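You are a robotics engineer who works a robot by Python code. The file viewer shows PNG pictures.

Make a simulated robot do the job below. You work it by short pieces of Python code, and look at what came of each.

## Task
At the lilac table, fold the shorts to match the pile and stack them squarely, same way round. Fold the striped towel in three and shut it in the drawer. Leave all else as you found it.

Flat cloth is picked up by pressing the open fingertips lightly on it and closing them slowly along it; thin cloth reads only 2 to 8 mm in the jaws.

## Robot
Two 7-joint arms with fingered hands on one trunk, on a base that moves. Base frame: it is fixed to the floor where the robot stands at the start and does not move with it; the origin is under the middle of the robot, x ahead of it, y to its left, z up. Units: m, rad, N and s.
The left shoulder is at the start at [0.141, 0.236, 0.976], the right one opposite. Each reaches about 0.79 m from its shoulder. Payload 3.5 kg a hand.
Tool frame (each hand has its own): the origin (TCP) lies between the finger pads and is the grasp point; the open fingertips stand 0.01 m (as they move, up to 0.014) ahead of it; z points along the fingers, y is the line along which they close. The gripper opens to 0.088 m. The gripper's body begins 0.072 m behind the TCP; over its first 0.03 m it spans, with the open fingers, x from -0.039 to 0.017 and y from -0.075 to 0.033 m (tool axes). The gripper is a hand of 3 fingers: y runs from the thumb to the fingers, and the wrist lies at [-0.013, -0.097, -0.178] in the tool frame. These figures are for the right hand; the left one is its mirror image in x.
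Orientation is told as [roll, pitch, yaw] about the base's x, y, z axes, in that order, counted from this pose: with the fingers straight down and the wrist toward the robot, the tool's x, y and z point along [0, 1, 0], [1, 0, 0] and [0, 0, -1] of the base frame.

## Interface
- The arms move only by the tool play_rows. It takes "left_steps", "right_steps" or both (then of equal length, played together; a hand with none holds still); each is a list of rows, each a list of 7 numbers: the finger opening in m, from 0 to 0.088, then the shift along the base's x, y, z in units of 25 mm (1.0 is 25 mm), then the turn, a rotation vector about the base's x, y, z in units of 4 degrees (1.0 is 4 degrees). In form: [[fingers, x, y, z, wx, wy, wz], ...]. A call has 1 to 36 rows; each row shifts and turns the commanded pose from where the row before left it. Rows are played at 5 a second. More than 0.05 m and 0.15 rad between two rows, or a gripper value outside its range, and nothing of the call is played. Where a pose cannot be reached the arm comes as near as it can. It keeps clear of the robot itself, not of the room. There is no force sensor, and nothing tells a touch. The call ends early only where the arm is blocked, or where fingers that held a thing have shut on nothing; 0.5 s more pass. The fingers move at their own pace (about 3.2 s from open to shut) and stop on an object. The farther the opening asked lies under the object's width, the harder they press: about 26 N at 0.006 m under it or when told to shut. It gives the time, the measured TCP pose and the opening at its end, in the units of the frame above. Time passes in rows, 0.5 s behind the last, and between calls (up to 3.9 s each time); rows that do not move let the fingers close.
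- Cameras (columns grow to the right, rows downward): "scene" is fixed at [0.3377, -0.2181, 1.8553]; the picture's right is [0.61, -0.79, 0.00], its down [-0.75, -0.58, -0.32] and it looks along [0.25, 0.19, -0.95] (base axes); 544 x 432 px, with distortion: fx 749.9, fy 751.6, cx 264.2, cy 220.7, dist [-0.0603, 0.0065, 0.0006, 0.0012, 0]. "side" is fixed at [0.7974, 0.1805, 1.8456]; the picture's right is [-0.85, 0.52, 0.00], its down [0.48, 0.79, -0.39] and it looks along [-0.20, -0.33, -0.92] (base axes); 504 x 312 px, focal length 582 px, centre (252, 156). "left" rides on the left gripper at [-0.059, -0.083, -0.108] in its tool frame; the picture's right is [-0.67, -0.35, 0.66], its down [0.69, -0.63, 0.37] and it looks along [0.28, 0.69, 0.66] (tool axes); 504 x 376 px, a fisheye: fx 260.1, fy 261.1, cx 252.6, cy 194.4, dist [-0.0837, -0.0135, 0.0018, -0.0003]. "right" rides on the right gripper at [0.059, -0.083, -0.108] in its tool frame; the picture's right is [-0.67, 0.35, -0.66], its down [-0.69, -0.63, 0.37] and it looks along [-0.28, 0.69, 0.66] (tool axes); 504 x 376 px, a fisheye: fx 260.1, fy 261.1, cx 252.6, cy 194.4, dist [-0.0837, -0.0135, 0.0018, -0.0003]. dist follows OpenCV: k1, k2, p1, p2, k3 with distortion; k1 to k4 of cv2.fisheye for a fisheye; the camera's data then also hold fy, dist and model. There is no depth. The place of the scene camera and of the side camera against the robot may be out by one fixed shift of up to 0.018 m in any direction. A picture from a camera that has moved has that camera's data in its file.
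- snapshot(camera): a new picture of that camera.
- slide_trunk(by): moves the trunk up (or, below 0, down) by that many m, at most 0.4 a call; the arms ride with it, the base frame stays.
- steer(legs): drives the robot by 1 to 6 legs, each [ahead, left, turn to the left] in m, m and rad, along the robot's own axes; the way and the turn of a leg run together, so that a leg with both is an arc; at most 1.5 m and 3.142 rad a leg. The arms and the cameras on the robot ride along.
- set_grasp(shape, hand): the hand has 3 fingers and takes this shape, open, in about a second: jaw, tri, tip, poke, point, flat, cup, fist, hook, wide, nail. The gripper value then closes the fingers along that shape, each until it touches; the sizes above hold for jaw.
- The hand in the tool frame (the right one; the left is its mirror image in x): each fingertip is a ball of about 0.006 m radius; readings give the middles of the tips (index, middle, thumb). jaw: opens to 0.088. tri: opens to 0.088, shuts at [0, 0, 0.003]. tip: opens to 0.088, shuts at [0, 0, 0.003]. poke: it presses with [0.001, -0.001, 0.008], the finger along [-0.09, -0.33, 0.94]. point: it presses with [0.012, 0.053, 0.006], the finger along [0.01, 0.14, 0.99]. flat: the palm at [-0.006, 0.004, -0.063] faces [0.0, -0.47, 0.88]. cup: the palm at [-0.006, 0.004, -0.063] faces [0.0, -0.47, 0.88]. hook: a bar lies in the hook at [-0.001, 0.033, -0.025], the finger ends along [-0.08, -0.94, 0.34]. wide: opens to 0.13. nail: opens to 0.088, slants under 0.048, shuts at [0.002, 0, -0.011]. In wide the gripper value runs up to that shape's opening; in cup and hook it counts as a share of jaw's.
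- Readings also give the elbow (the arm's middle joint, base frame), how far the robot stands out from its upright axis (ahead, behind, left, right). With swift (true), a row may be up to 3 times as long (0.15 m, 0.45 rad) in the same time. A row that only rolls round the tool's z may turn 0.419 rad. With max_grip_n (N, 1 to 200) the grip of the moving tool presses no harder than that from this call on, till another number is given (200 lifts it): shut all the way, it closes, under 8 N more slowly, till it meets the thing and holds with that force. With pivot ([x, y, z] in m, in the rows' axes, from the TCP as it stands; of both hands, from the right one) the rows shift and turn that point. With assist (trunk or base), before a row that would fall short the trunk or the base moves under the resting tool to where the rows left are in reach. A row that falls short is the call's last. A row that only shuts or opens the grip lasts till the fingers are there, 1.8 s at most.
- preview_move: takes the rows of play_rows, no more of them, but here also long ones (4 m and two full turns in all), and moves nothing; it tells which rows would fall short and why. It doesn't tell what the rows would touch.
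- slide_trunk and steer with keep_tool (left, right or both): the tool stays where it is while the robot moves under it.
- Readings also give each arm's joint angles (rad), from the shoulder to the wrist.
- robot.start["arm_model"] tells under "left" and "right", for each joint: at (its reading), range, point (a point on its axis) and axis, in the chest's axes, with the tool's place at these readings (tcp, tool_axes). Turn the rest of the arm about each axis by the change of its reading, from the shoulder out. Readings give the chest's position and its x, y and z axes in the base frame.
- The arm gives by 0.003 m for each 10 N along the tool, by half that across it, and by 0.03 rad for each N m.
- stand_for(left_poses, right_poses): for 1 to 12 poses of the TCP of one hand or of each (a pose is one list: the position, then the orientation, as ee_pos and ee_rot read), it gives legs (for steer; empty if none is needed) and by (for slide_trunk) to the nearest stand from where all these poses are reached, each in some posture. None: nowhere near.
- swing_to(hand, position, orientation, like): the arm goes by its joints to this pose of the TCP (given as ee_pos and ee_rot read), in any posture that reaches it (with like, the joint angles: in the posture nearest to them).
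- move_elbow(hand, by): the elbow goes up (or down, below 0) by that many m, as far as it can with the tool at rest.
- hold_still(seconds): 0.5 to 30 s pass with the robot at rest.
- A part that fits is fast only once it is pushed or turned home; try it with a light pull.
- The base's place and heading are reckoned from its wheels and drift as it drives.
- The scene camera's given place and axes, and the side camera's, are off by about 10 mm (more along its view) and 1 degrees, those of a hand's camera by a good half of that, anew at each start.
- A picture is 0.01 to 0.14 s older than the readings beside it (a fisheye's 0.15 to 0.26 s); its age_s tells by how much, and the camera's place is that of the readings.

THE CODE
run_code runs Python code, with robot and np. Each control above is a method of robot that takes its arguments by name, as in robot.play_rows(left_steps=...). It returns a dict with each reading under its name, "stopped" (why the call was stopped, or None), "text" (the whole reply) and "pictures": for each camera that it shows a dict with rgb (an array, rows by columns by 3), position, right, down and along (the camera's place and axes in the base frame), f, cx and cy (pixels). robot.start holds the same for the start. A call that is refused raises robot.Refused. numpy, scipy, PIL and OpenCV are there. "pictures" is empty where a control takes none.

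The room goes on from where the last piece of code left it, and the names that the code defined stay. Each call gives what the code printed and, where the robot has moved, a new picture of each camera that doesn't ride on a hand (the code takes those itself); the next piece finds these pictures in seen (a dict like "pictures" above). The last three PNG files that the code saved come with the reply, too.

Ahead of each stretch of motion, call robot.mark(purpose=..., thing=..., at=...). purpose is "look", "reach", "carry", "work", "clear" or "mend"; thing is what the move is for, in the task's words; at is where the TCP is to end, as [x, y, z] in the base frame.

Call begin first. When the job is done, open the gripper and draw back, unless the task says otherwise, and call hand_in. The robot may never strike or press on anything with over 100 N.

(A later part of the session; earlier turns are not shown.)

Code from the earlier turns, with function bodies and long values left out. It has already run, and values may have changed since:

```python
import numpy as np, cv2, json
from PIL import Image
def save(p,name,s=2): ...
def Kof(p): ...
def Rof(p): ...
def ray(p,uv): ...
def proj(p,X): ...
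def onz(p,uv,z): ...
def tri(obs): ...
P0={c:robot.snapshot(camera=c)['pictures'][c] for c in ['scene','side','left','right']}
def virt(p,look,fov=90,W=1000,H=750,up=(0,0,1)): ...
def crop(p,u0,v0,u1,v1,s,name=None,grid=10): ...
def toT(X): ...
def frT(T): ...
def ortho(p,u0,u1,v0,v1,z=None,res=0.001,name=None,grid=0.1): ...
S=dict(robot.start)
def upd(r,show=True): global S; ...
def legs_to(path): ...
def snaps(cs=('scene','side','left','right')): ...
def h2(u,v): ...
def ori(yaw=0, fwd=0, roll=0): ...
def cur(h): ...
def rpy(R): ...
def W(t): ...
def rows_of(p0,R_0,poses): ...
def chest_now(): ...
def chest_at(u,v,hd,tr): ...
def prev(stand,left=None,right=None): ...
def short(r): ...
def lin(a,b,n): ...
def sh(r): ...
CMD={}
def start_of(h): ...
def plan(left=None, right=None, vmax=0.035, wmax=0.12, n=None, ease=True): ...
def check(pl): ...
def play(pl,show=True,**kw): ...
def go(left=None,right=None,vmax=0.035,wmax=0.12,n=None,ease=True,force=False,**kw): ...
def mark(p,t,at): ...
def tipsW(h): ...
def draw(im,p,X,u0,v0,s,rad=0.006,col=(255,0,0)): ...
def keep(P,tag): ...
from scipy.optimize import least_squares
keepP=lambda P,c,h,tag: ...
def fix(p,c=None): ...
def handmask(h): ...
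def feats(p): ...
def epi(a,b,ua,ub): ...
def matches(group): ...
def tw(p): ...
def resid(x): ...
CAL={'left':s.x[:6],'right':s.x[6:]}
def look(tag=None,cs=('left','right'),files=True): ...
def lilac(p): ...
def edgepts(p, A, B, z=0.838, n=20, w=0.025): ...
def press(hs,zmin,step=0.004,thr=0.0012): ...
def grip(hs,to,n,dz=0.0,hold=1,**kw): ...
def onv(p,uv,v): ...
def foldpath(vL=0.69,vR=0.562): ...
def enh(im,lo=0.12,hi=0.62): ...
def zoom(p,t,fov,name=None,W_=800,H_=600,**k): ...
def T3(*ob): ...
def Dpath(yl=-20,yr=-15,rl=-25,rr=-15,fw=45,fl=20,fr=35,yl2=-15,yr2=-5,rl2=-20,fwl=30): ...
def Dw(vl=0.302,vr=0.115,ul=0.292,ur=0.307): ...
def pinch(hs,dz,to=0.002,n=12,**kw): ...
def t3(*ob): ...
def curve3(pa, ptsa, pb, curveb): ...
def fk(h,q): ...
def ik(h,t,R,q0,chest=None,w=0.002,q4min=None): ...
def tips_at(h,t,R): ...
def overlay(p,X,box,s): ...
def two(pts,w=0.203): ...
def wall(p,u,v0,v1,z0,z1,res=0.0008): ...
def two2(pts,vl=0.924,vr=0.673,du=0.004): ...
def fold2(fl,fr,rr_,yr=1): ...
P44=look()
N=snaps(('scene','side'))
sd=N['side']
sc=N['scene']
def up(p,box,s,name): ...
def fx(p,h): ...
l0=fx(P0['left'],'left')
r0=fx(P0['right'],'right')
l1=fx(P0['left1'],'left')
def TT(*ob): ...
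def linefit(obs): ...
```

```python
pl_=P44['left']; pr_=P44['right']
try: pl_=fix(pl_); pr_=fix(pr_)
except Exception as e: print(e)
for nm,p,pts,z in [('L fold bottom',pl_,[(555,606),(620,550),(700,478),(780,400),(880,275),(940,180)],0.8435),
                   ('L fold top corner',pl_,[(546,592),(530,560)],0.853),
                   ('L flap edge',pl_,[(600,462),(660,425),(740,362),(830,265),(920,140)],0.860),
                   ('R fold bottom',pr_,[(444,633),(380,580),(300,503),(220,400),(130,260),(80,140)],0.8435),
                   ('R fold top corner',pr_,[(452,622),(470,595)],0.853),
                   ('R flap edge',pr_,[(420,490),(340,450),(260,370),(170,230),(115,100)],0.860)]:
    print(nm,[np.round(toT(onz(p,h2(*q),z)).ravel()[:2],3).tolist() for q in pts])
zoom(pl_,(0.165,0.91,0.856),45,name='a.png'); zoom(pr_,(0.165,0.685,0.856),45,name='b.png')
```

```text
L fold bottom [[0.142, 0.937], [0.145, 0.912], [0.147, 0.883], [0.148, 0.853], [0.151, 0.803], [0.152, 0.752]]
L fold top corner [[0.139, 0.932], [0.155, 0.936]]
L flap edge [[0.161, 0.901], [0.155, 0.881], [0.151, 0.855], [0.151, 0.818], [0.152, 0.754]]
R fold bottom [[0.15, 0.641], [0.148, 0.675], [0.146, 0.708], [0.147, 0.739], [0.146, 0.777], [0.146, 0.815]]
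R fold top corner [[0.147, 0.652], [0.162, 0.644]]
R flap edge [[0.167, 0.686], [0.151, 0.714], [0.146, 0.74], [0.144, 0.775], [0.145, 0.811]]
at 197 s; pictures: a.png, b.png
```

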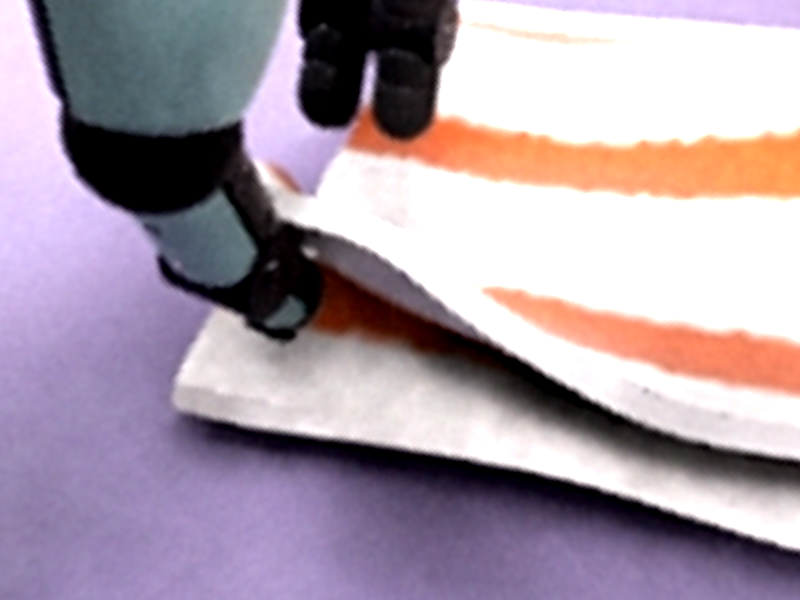

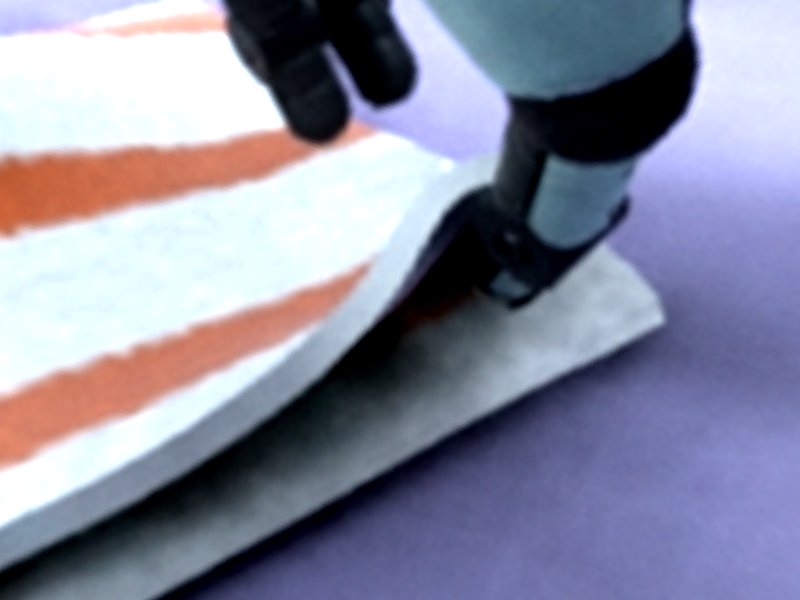

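```python
A=plan(left=[((0.170,0.923,0.872),ori(1,14),0.06),((0.178,0.922,0.860),ori(1,2),0.06)],
       right=[((0.175,0.672,0.872),ori(1,13,-11),0.06),((0.182,0.672,0.860),ori(1,2,0),0.06)],n=10)
print(check(A))
for fw in (0,15):
    print('lift',fw); sh(prev(None,left=[((0.178,0.922,0.851),ori(1,2)),((0.21,0.922,0.93),ori(1,fw/2)),((0.26,0.922,1.03),ori(1,fw))],
             right=[((0.182,0.672,0.851),ori(1,2)),((0.21,0.672,0.93),ori(1,fw/2)),((0.26,0.672,1.03),ori(1,fw))]))
for st in [(-0.65,0.30,0,0.10),(-0.65,0.36,0,0.10)]:
  for fw in (0,-10,10):
    print(st,fw)
    Lp=[((-0.126,0.409,1.03),ori(0,0)),((-0.08,0.409,0.86),ori(0,0)),((-0.15,0.409,0.77),ori(0,fw/2)),((-0.22,0.409,0.712),ori(0,fw))]
    Rp=[((t[0],0.159,t[2]),R) for t,R in Lp]
    sh(prev(st,left=Lp,right=Rp))
```

```text
{}
lift 0
lift 15
(-0.65, 0.3, 0, 0.1) 0
(-0.65, 0.3, 0, 0.1) -10
(-0.65, 0.3, 0, 0.1) 10
(-0.65, 0.36, 0, 0.1) 0
(-0.65, 0.36, 0, 0.1) -10
(-0.65, 0.36, 0, 0.1) 10
at 197 s; pictures: scene, side
```

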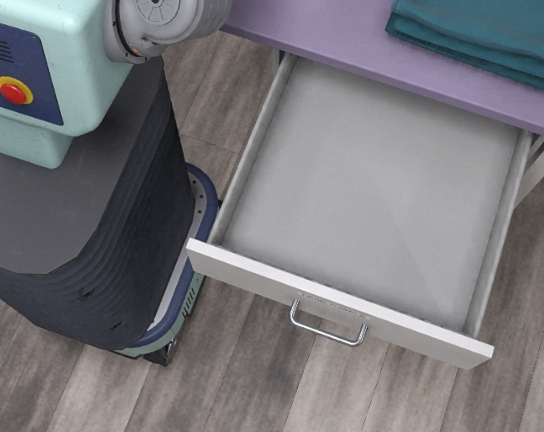

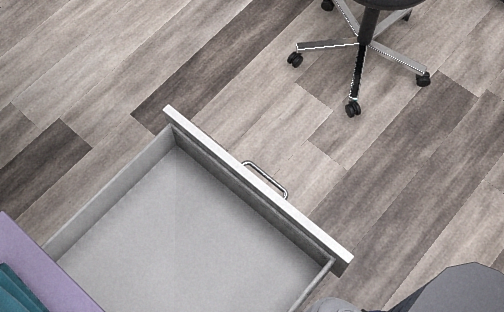

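```python
for fw in (0,15):
    print('lift',fw,sh(prev(None,left=[((0.178,0.922,0.851),ori(1,2)),((0.21,0.922,0.93),ori(1,fw/2)),((0.26,0.922,1.03),ori(1,fw))],
             right=[((0.182,0.672,0.851),ori(1,2)),((0.21,0.672,0.93),ori(1,fw/2)),((0.26,0.672,1.03),ori(1,fw))])))
for st in [(-0.65,0.30,0,0.10),(-0.65,0.36,0,0.10)]:
  for fw in (0,-10,10):
    Lp=[((-0.126,0.409,1.03),ori(0,0)),((-0.08,0.409,0.86),ori(0,0)),((-0.15,0.409,0.77),ori(0,fw/2)),((-0.22,0.409,0.712),ori(0,fw))]
    Rp=[((t[0],0.159,t[2]),R) for t,R in Lp]
    print(st,fw,sh(prev(st,left=Lp,right=Rp)))
```

```text
lift 0 OK
lift 15 OK
(-0.65, 0.3, 0, 0.1) 0 {'right': 'row 4 (row 4: joint 5 at its end (1 is at the shoulder); short by 0.092 m and 0.0 rad; another '}
(-0.65, 0.3, 0, 0.1) -10 {'right': 'row 4 (row 4: joint 5 at its end (1 is at the shoulder); short by 0.005 m and 0.0 rad; another '}
(-0.65, 0.3, 0, 0.1) 10 {'right': 'row 3, 4 (row 3: joint 5 at its end (1 is at the shoulder); short by 0.035 m and 0.035 rad; ano'}
(-0.65, 0.36, 0, 0.1) 0 {'right': 'row 3, 4 (row 3: joint 5 at its end (1 is at the shoulder); short by 0.018 m and 0.0 rad; anoth'}
(-0.65, 0.36, 0, 0.1) -10 {'right': 'row 4 (row 4: joint 5 at its end (1 is at the shoulder); short by 0.037 m and 0.035 rad; anothe'}
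(-0.65, 0.36, 0, 0.1) 10 {'right': 'row 3, 4 (row 3: joint 5 at its end (1 is at the shoulder); short by 0.047 m and 0.035 rad; ano'}
at 197 s; pictures: scene, side
```

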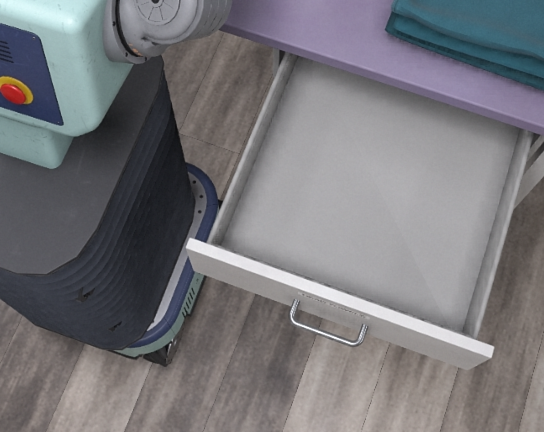

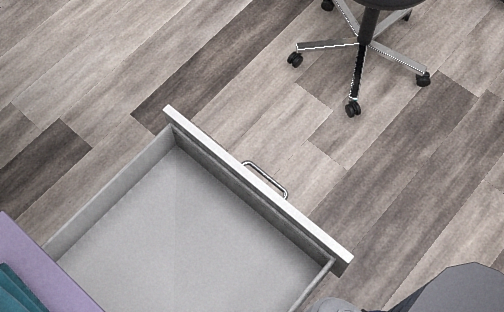

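```python
print(S['left_joint angles'],S['right_joint angles'],np.round(toT(S['left_elbow']),3),np.round(toT(S['right_elbow']),3),S['stands out'],S['chest axes'],np.round(toT(S['chest position']),3))
print([j['range'] for j in robot.start['arm_model']['right']['joints']] if 'joints' in robot.start['arm_model']['right'] else robot.start['arm_model']['right'])
for tr in (0.10,0.03,-0.03):
 for st in [(-0.65,0.30,0,tr)]:
  for fw,ro in ((0,0),(-10,0),(0,-12),(-10,-12)):
    Lp=[((-0.126,0.409,0.93+tr),ori(0,0)),((-0.08,0.409,0.86),ori(0,0)),((-0.15,0.409,0.77),ori(0,fw/2)),((-0.22,0.409,0.712),ori(0,fw))]
    Rp=[((-0.126,0.159,0.93+tr),ori(0,0)),((-0.08,0.159,0.86),ori(0,0,ro/2)),((-0.15,0.159,0.77),ori(0,fw/2,ro)),((-0.22,0.159,0.712),ori(0,fw,ro))]
    print(st,fw,ro,sh(prev(st,left=Lp,right=Rp)))
for tr in (0.10,0.03,-0.03):
    c=chest_at(-0.65,0.30,0,tr); print(c)
```

```text
[1.424, 0.977, -1.59, 2.506, 0.897, -2.131, 2.639] [2.492, 0.229, -2.487, 2.379, -2.742, 1.506, -0.794] [[0.066 1.208 1.071]] [[0.061 0.676 1.286]] [0.48, 0.26, 0.48, 0.3] [[0.9325, 0.3008, -0.1999], [-0.3072, 0.9516, -0.0008], [0.19, 0.0622, 0.9798]] [[-0.231  0.796  1.101]]
{'at': [1.27112, 1.78163, -0.29304, 2.40419, -2.12738, 1.78076, -2.58501], 'range': [[-1.15192, 2.96706], [-0.40143, 2.56563], [-2.56563, 2.56563], [0.03491, 2.51327], [-2.86234, 2.86234], [-2.86234, 2.86234], [-3.00197, 3.00197]], 'point': [[0.0354, -0.1727, 0.0001], [0.0544, -0.2359, 0.0136], [0.0619, -0.3226, 0.038], [0.0956, -0.517, 0.1176], [0.1375, -0.4483, 0.1699], [0.1979, -0.275, 0.2339], [0.2449, -0.275, 0.2054]], 'axis': [[-0.0014, -0.9552, 0.2958], [-0.2913, -0.2826, -0.9139], [0.0837, -0.9592, 0.2699], [-0.8282, 0.0837, 0.5542], [0.3107, 0.8915, 0.3296], [0.1913, 0.7349, -0.6506], [0.8551, -0.001, -0.5186]], 'slides':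 [False, False, False, False, False, False, False], 'tcp': [0.3538, -0.2625, 0.1047], 'tool_axes': [[0.0011, 1.0, -0.0001], [0.9287, -0.001, 0.3708], [0.3708, -0.0005, -0.9287]]}
(-0.65, 0.3, 0, 0.1) 0 0 {'right': 'row 4 (row 4: joint 5 at its end (1 is at the shoulder); short by 0.092 m and 0.0 rad; another '}
(-0.65, 0.3, 0, 0.1) -10 0 {'right': 'row 4 (row 4: joint 5 at its end (1 is at the shoulder); short by 0.005 m and 0.0 rad; another '}
(-0.65, 0.3, 0, 0.1) 0 -12 OK
(-0.65, 0.3, 0, 0.1) -10 -12 OK
(-0.65, 0.3, 0, 0.03) 0 0 {'right': 'row 4 (row 4: joint 5 at its end (1 is at the shoulder); short by 0.053 m and 0.0 rad; another '}
(-0.65, 0.3, 0, 0.03) -10 0 OK
(-0.65, 0.3, 0, 0.03) 0 -12 OK
(-0.65, 0.3, 0, 0.03) -10 -12 OK
(-0.65, 0.3, 0, -0.03) 0 0 {'left': "row 1, 2, 3, 4 (row 1: the arm would meet the robot's body; short by 0.15 m and 0.087 rad; the ", 'right': 'row 4 (row 4: joint 4 at its end (1 is at the shoulder); short by 0.054 m and 0.0 rad; another '}
(-0.65, 0.3, 0, -0.03) -10 0 {'left': "row 1, 2, 3, 4 (row 1: the arm would meet the robot's body; short by 0.15 m and 0.087 rad; anot", 'right': 'row 4 (row 4: joint 3, 4 at its end (1 is at the shoulder); short by 0.008 m and 0.0 rad; anoth'}
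(-0.65, 0.3, 0, -0.03) 0 -12 {'left': "row 1, 2, 3, 4 (row 1: the arm would meet the robot's body; short by 0.15 m and 0.087 rad; the ", 'right': 'row 4 (row 4: joint 3, 4 at its end (1 is at the shoulder); short by 0.021 m and 0.017 rad; the'}
(-0.65, 0.3, 0, -0.03) -10 -12 {'left': "row 1, 2, 3, 4 (row 1: the arm would meet the robot's body; short by 0.15 m and 0.087 rad; anot"}
(array([ 0.3494, -0.212 ,  1.092 ]), Rotation.from_matrix(array([[ 0.9318, -0.2857,  0.2237],
                            [ 0.2778,  0.9583,  0.0667],
                            [-0.2334,  0.    ,  0.9724]])))
(array([ 0.377 , -0.2037,  1.015 ]), Rotation.from_matrix(array([[ 0.9056, -0.2857,  0.3136],
                            [ 0.27  ,  0.9583,  0.0935],
                            [-0.3272,  0.    ,  0.9449]])))
(array([ 0.4007, -0.1967,  0.949 ]), Rotation.from_matrix(array([[ 0.8762, -0.2857,  0.3883],
                            [ 0.2612,  0.9583,  0.1157],
                            [-0.4051,  0.    ,  0.9143]])))
at 197 s; pictures: scene, side
```

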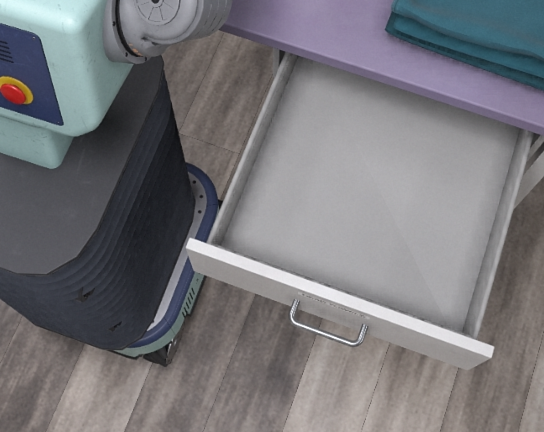

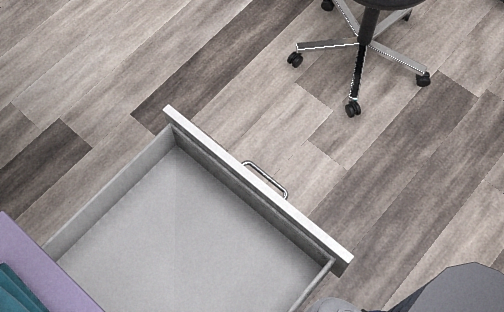

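```python
mark('reach','striped towel',(0.178,0.922,0.852))
r=go(left=[((0.168,0.923,0.871),ori(1,16),0.06),((0.169,0.923,0.870),ori(1,9),0.06),((0.174,0.922,0.864),ori(1,2),0.06)],
     right=[((0.172,0.672,0.871),ori(1,14,-13),0.06),((0.173,0.672,0.870),ori(1,8,-7),0.06),((0.178,0.672,0.864),ori(1,2,-2),0.06)],n=10)
P45=look()
for h in ('left','right'): print(h,np.round([toT(x).ravel() for x in tipsW(h)],4))
```

```text
stopped: None | t 199.8
left T [0.1736 0.9221 0.8638] rot [ 0.  -2.4 17.6] w 0.0604 elb [0.065 1.212 1.107] q [1.536, 1.038, -1.487, 2.384, 1.237, -1.782, 2.354]
right T [0.1779 0.671  0.8649] rot [-1.9 -2.1 17.5] w 0.0584 elb [0.077 0.523 1.293] q [2.391, 0.735, -2.443, 2.379, -2.77, 1.091, -0.96]
base T [-0.2638  0.7952] hd 1.6 chest [-0.2306  0.7956  1.1008] ax [ 0.932  0.301 -0.2  ] trunk [-0.18, 0.274] out [0.5, 0.26, 0.48, 0.35]
left err mm [-0.4  0.  -0.2] deg 0.41 tips [[-0.0049, 0.0359, 0.0025], [0.0086, 0.0359, 0.0031], [-0.0003, -0.0372, 0.0028]]
right err mm [ 0.2 -0.9  0.9] deg 0.2 tips [[0.0053, 0.0363, 0.0029], [-0.0088, 0.0361, 0.0025], [-0.0014, -0.0364, 0.002]]
left [[0.2096 0.9179 0.8628]
 [0.2094 0.9314 0.8622]
 [0.1365 0.9212 0.8594]]
right [[0.2142 0.6768 0.8632]
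 [0.2142 0.6627 0.864 ]
 [0.1416 0.669  0.8616]]
at 200 s; pictures: scene, side, left.png, right.png
```

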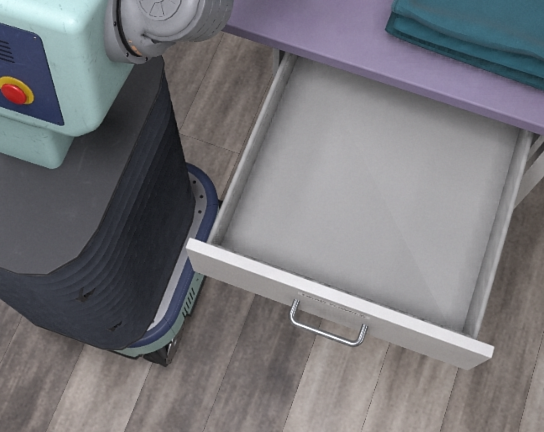

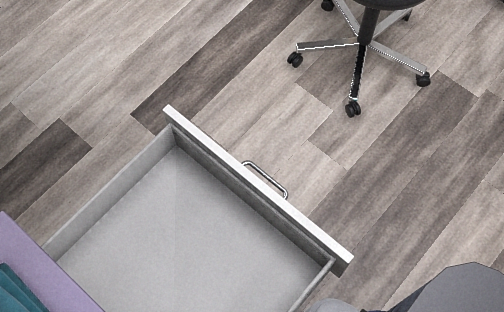

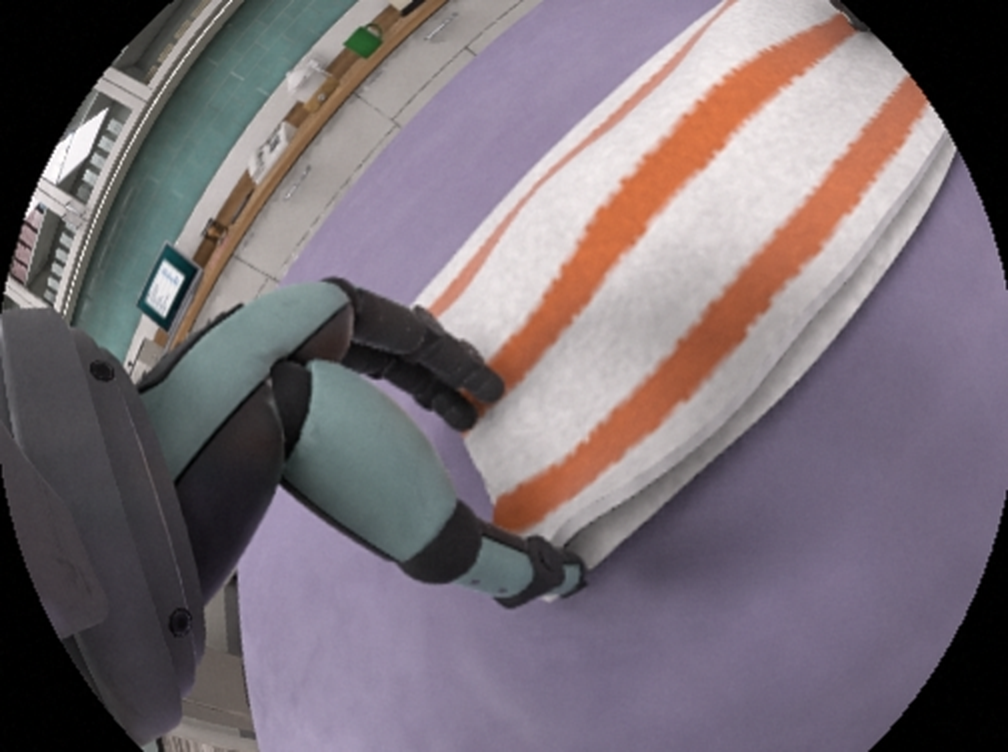

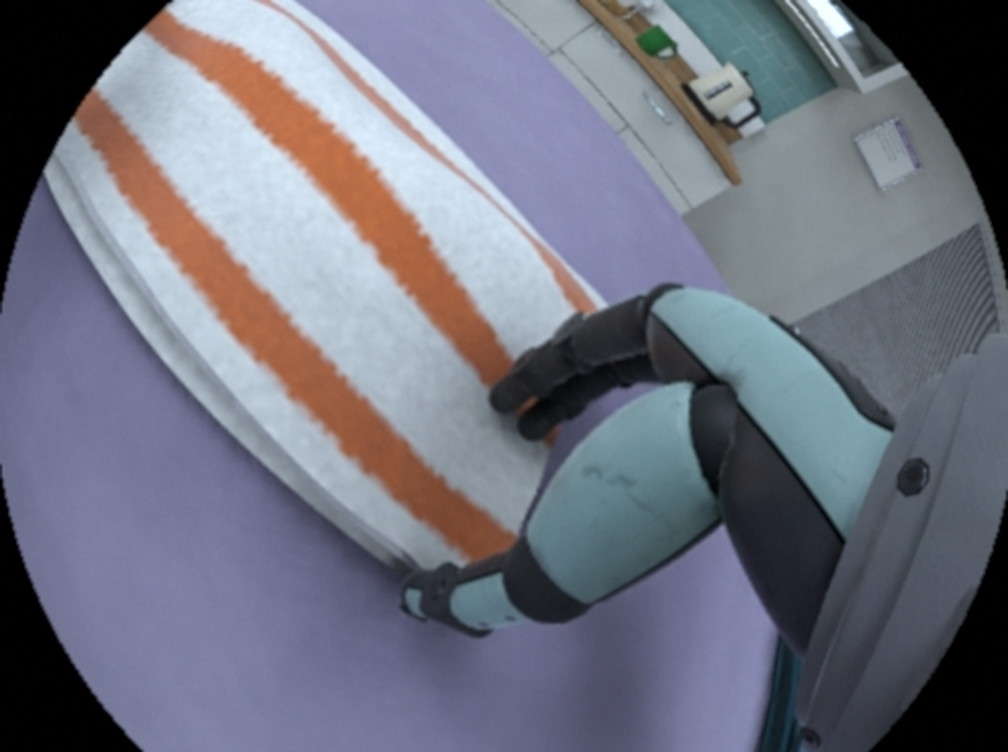

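```python
pl_=fix(P45['left']); pr_=fix(P45['right'])
for nm,p,pts,z in [('L side edge',pl_,[(462,432),(492,500),(415,303)],0.853),
                   ('L fold',pl_,[(592,570),(700,470),(560,598)],0.8435),
                   ('L flap edge',pl_,[(565,540),(620,500),(700,432)],0.853),
                   ('R side edge',pr_,[(555,445),(522,530),(605,305)],0.853),
                   ('R fold',pr_,[(400,572),(300,500)],0.8435),
                   ('R flap edge',pr_,[(410,560),(310,478)],0.853)]:
    print(nm,[np.round(toT(onz(p,h2(*q),z)).ravel()[:2],3).tolist() for q in pts])
a=virt(pl_,W((0.175,0.915,0.852)),50,800,600); b=virt(pr_,W((0.18,0.68,0.852)),50,800,600)
for x,nm in ((a,'a.png'),(b,'b.png')):
    x=x['rgb'] if isinstance(x,dict) else x
    Image.fromarray(np.asarray(x)).save(nm)
```

```text
L side edge [[0.214, 0.941], [0.18, 0.939], [0.313, 0.943]]
L fold [[0.142, 0.922], [0.145, 0.879], [0.14, 0.935]]
L flap edge [[0.15, 0.921], [0.149, 0.901], [0.149, 0.872]]
R side edge [[0.227, 0.643], [0.186, 0.643], [0.336, 0.644]]
R fold [[0.15, 0.67], [0.147, 0.706]]
R flap edge [[0.151, 0.674], [0.149, 0.709]]
at 200 s; pictures: a.png, b.png
```

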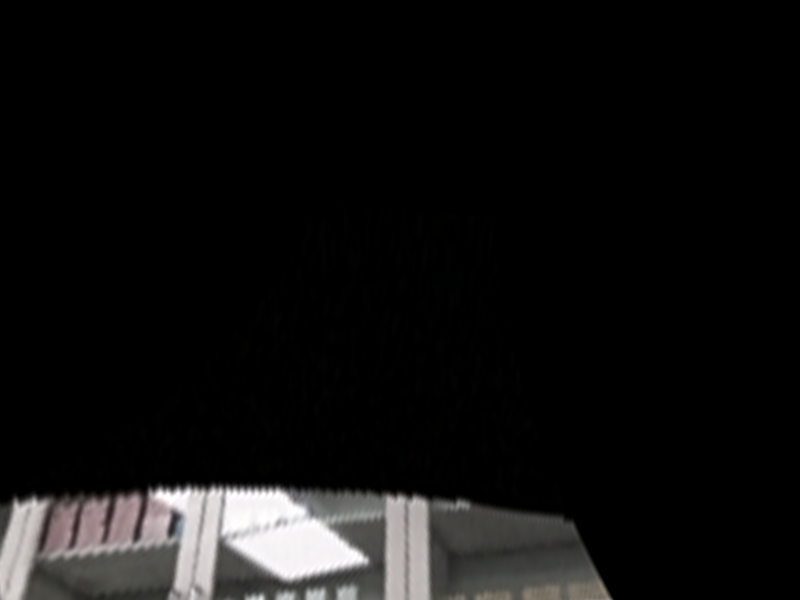

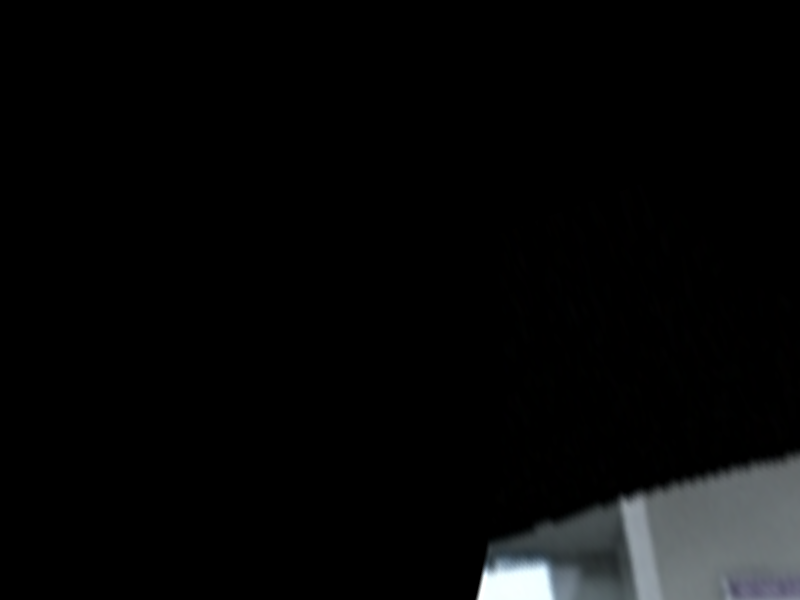

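```python
mark('reach','striped towel',(0.188,0.914,0.851))
r=go(left=[((0.181,0.918,0.866),ori(1,1),0.06),((0.188,0.914,0.861),ori(1,0),0.06),((0.188,0.914,0.851),ori(1,0),0.06)],
     right=[((0.185,0.673,0.866),ori(1,1,-1),0.06),((0.191,0.674,0.861),ori(1,0,0),0.06),((0.191,0.674,0.851),ori(1,0,0),0.06)],n=7)
P46=look()
for h in ('left','right'): print(h,np.round([toT(x).ravel() for x in tipsW(h)],4))
```

```text
stopped: None | t 201.5
left T [0.1874 0.9138 0.8557] rot [-0.1 -0.9 17.6] w 0.0601 elb [0.071 1.204 1.101] q [1.527, 1.0, -1.477, 2.293, 1.239, -1.724, 2.285]
right T [0.1906 0.6738 0.8564] rot [ 0.  -0.8 17.4] w 0.0584 elb [0.087 0.48  1.258] q [2.238, 0.86, -2.307, 2.316, -2.749, 1.131, -1.159]
base T [-0.2638  0.7952] hd 1.6 chest [-0.2335  0.7955  1.1008] ax [ 0.933  0.301 -0.198] trunk [-0.18, 0.274] out [0.51, 0.26, 0.47, 0.39]
left err mm [-0.5 -0.4  4.7] deg 0.92 tips [[-0.0049, 0.0359, 0.0025], [0.0103, 0.0367, 0.0015], [-0.0003, -0.0372, 0.0028]]
right err mm [-0.4 -0.3  5.4] deg 0.82 tips [[0.0053, 0.0363, 0.0029], [-0.0088, 0.0361, 0.0025], [-0.0014, -0.0364, 0.002]]
left [[0.2234 0.9095 0.8538]
 [0.2239 0.9247 0.8548]
 [0.1502 0.9128 0.8523]]
right [[0.2268 0.6797 0.854 ]
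 [0.2268 0.6656 0.8544]
 [0.1542 0.6719 0.8539]]
at 201 s; pictures: scene, side, left.png, right.png
```

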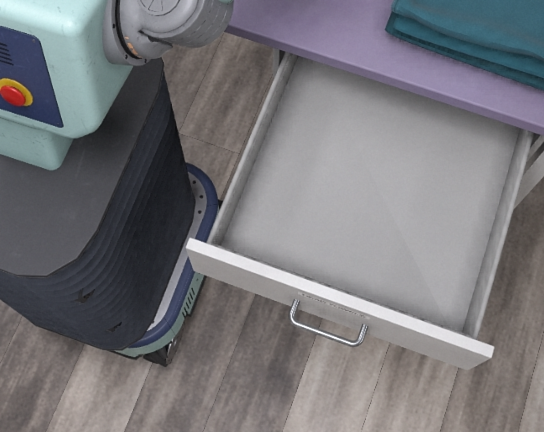

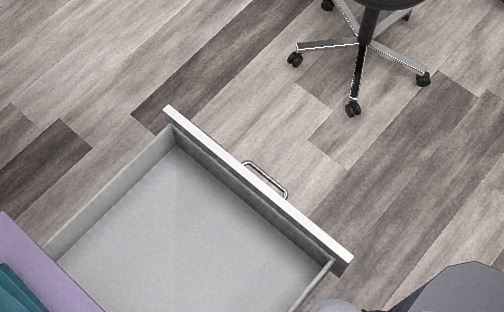

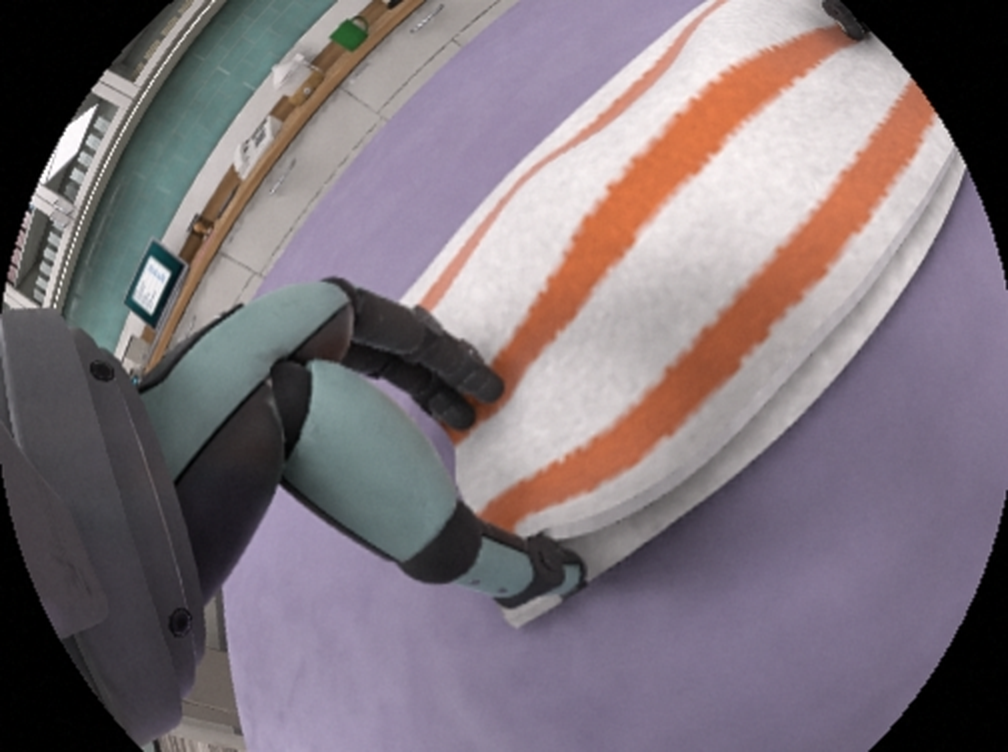

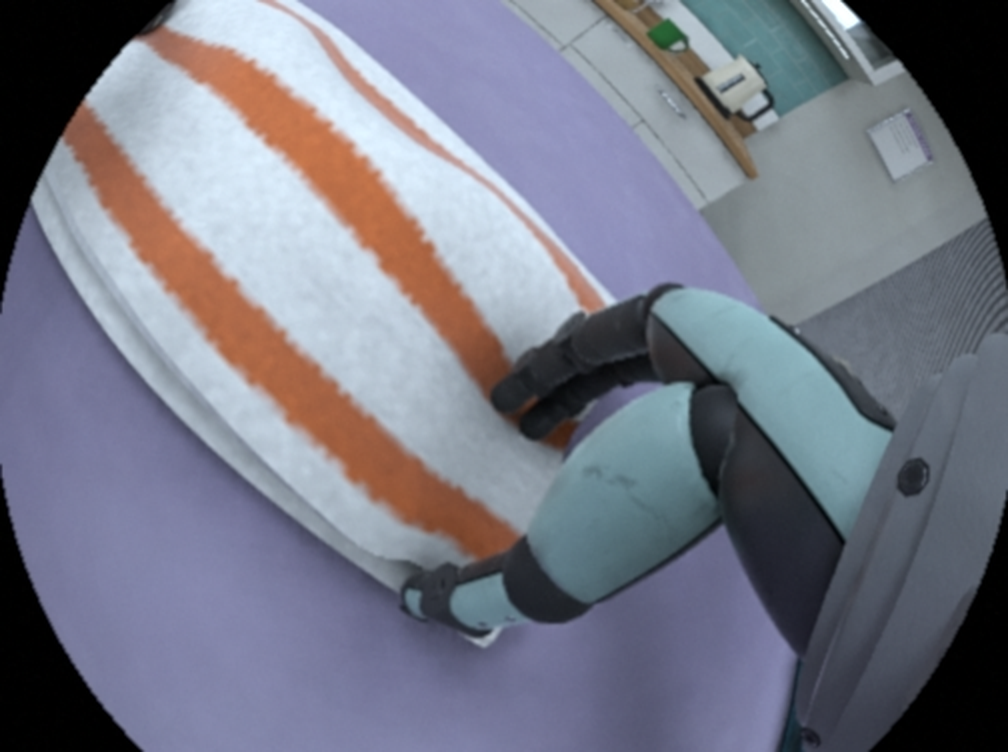

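```python
mark('work','striped towel',(0.188,0.914,0.853))
r=grip(('left','right'),0.002,12,dz=0.002,hold=2,max_grip_n=12)
P47=look()
```

```text
stopped: None | t 204.3
left T [0.1886 0.9139 0.8569] rot [-0.2 -0.6 17.6] w 0.0201 elb [0.071 1.204 1.102] q [1.532, 1.004, -1.473, 2.295, 1.25, -1.723, 2.283]
right T [0.1912 0.6739 0.8571] rot [ 0.  -0.4 17.6] w 0.0201 elb [0.087 0.479 1.26 ] q [2.243, 0.866, -2.306, 2.318, -2.738, 1.124, -1.166]
base T [-0.2638  0.7952] hd 1.6 chest [-0.2317  0.7955  1.1005] ax [ 0.932  0.301 -0.2  ] trunk [-0.18, 0.274] out [0.5, 0.26, 0.47, 0.39]
left err mm [0.6 0.1 3.9] deg 0.67 tips [[-0.0047, 0.0155, 0.0031], [0.009, 0.0148, 0.0036], [0.0002, -0.0122, 0.0017]]
right err mm [ 0.2 -0.1  4.1] deg 0.4 tips [[0.0053, 0.0146, 0.0032], [-0.009, 0.0162, 0.0027], [-0.0003, -0.0113, 0.0017]]
at 204 s; pictures: scene, side, left.png, right.png
```

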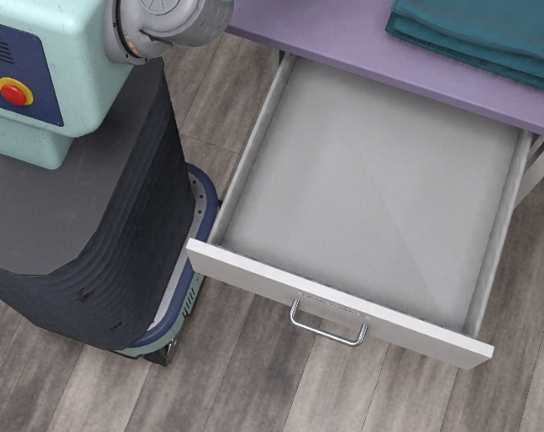

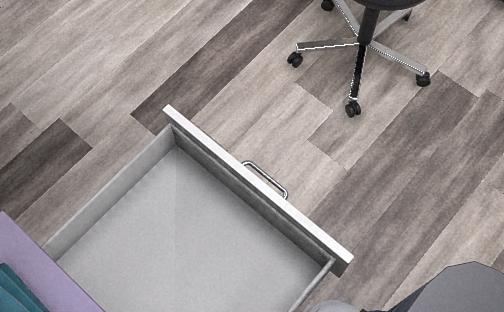

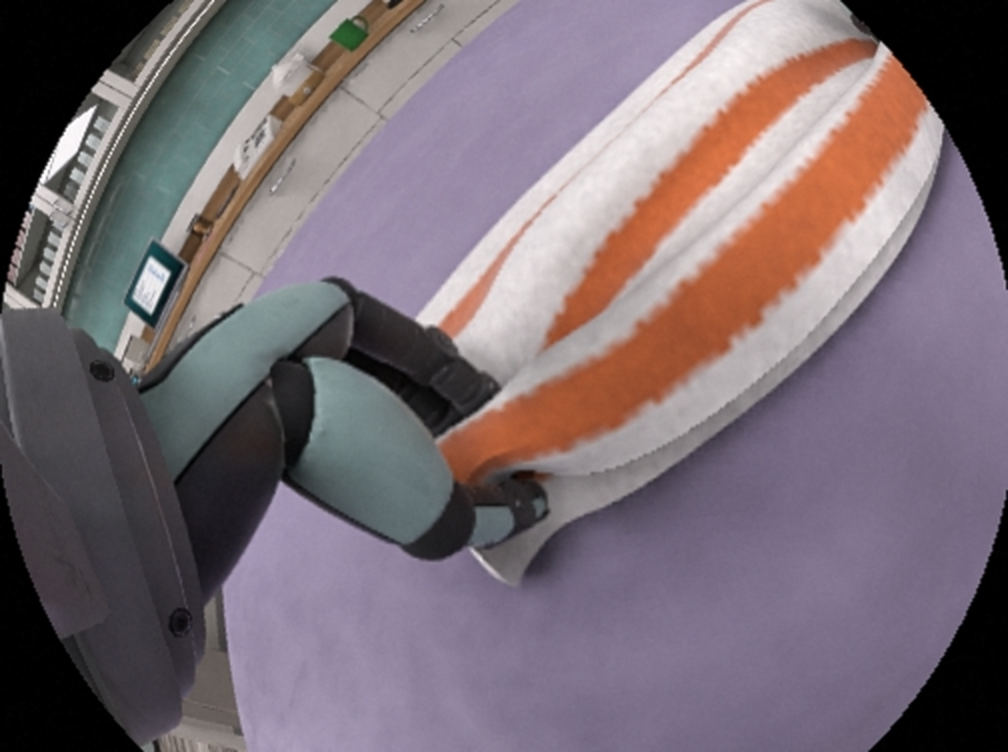

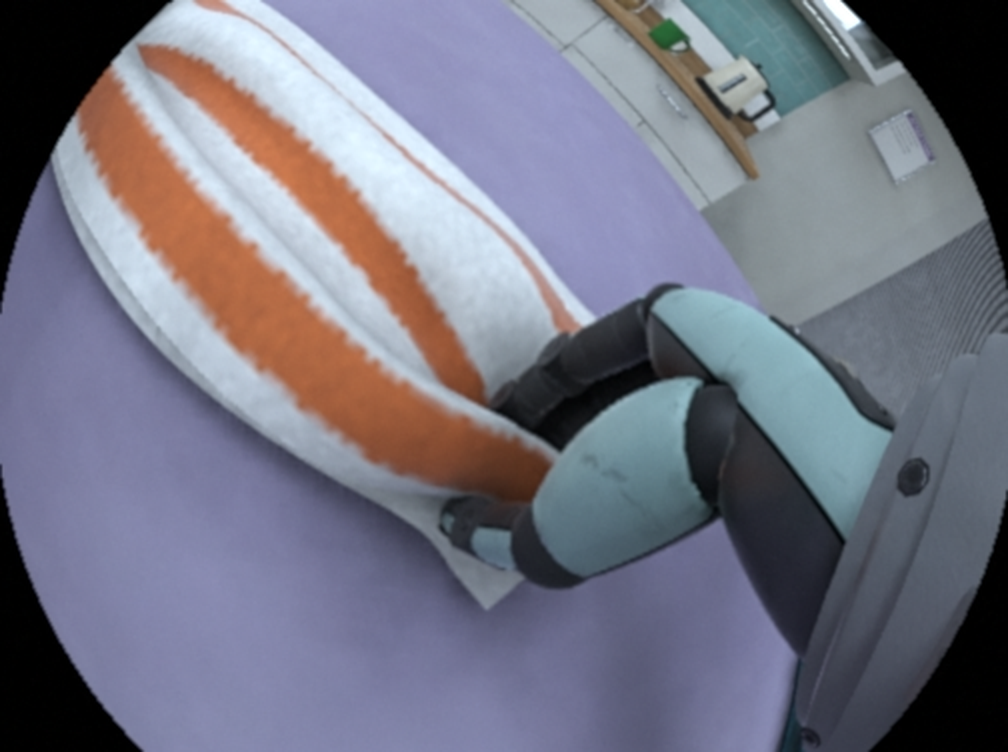

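```python
mark('carry','striped towel',(0.198,0.915,0.90))
r=go(left=[((0.188,0.914,0.857),None,0.002),((0.188,0.914,0.862),None,0.002),((0.191,0.915,0.878),None,0.002),((0.198,0.915,0.90),None,0.002)],
     right=[((0.191,0.674,0.857),None,0.002),((0.191,0.674,0.862),None,0.002),((0.194,0.673,0.878),None,0.002),((0.201,0.673,0.90),None,0.002)],n=9,max_grip_n=18)
P48=look()
```

```text
stopped: None | t 207.0
left T [0.1979 0.9155 0.8996] rot [-0.2  0.  17.6] w 0.0125 elb [0.068 1.208 1.133] q [1.627, 1.052, -1.414, 2.295, 1.403, -1.723, 2.224]
right T [0.2011 0.6721 0.9008] rot [ 0.  -0.1 17.5] w 0.0139 elb [0.061 0.466 1.291] q [2.374, 0.942, -2.299, 2.32, -2.543, 1.047, -1.293]
base T [-0.2638  0.7952] hd 1.6 chest [-0.23    0.7955  1.1004] ax [ 0.932  0.301 -0.201] trunk [-0.18, 0.274] out [0.51, 0.26, 0.47, 0.41]
left err mm [-0.2  0.5 -0.4] deg 0.17 tips [[-0.0071, 0.0114, 0.0038], [0.0086, 0.0109, 0.0035], [-0.0003, -0.0089, 0.0018]]
right err mm [ 0.3 -0.9  0.8] deg 0.13 tips [[0.0058, 0.0135, 0.003], [-0.0087, 0.0132, 0.0024], [0.001, -0.0086, 0.001]]
at 207 s; pictures: scene, side, left.png, right.png
```

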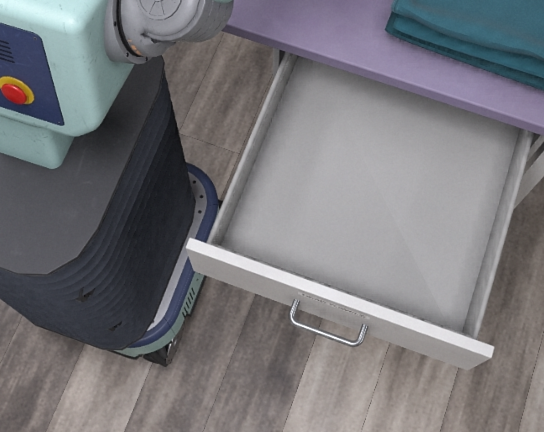

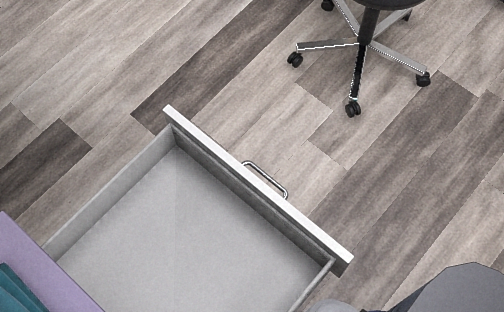

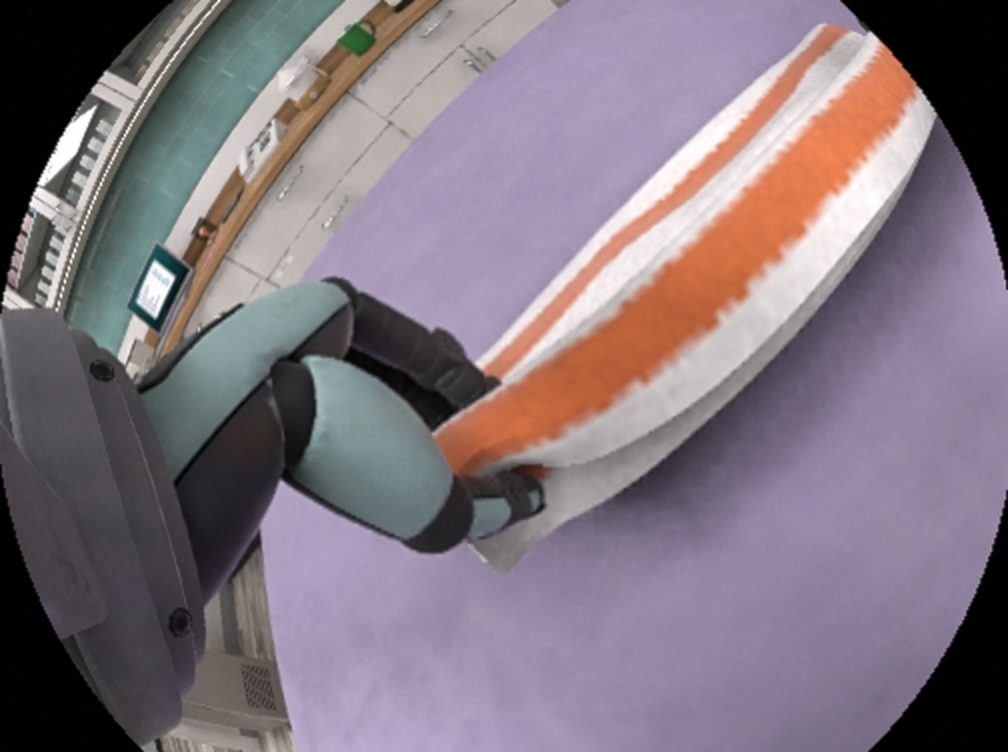

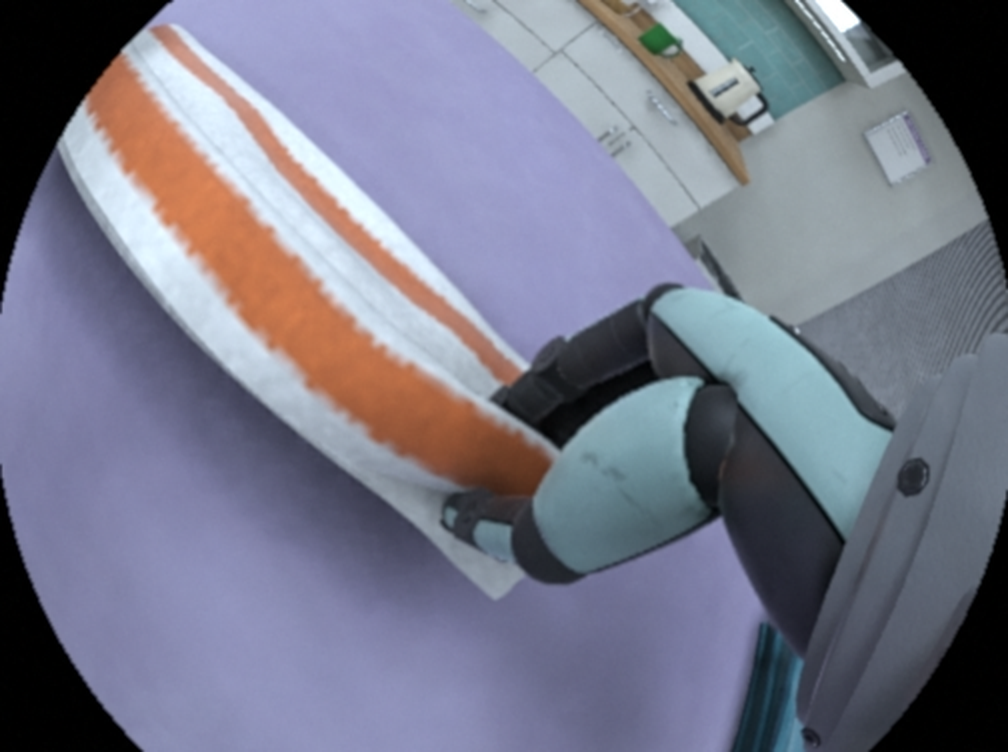

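```python
mark('carry','striped towel',(0.245,0.915,1.01))
r=go(left=[((0.218,0.915,0.95),None,0.002),((0.245,0.915,1.01),ori(1,0),0.002)],
     right=[((0.220,0.673,0.95),None,0.002),((0.246,0.673,1.01),ori(1,0,-4),0.002)],n=8)
P49=look(files=False)
if r is not None and not r['stopped']:
    mark('carry','striped towel',(-0.145,0.86,1.01))
    L=legs_to([(-0.655,0.735,1.6)]); print(L)
    r=robot.steer(legs=L); upd(r); CMD.clear()
P50=look()
```

```text
stopped: None | t 208.9
left T [0.2448 0.9156 1.0092] rot [-0.2  0.  17.6] w 0.0125 elb [0.06  1.202 1.191] q [1.831, 1.094, -1.292, 2.091, 1.721, -1.726, 1.974]
right T [0.2468 0.6722 1.0107] rot [-3.6  0.  17.7] w 0.0135 elb [0.021 0.449 1.327] q [2.545, 1.044, -2.18, 2.108, -2.046, 1.091, -1.869]
base T [-0.2638  0.7952] hd 1.6 chest [-0.2305  0.7954  1.1015] ax [ 0.932  0.301 -0.2  ] trunk [-0.18, 0.274] out [0.56, 0.26, 0.46, 0.42]
left err mm [-0.4  0.5 -0.8] deg 0.17 tips [[-0.0071, 0.0114, 0.0038], [0.0086, 0.0109, 0.0035], [-0.0003, -0.0089, 0.0018]]
right err mm [ 1.  -0.5  0.7] deg 0.4 tips [[0.0058, 0.0135, 0.003], [-0.0087, 0.0132, 0.0024], [0.001, -0.0086, 0.001]]
[[-0.3927000018021713, -0.049392076773036156, 0.0006499238629679716]]
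stopped: None | t 211.8
left T [-0.1432  0.8563  1.0098] rot [ 0.  -0.2 17.4] w 0.0125 elb [-0.326  1.143  1.191] q [1.833, 1.093, -1.293, 2.091, 1.721, -1.728, 1.977]
right T [-0.1429  0.6136  1.0113] rot [-3.7 -0.1 17.4] w 0.0135 elb [-0.368  0.39   1.328] q [2.546, 1.042, -2.18, 2.112, -2.047, 1.091, -1.866]
base T [-0.6499  0.7415] hd 1.2 chest [-0.619   0.7378  1.1016] ax [ 0.934  0.298 -0.199] trunk [-0.181, 0.273] out [0.56, 0.26, 0.46, 0.42]
at 212 s; pictures: scene, side, left.png, right.png
```

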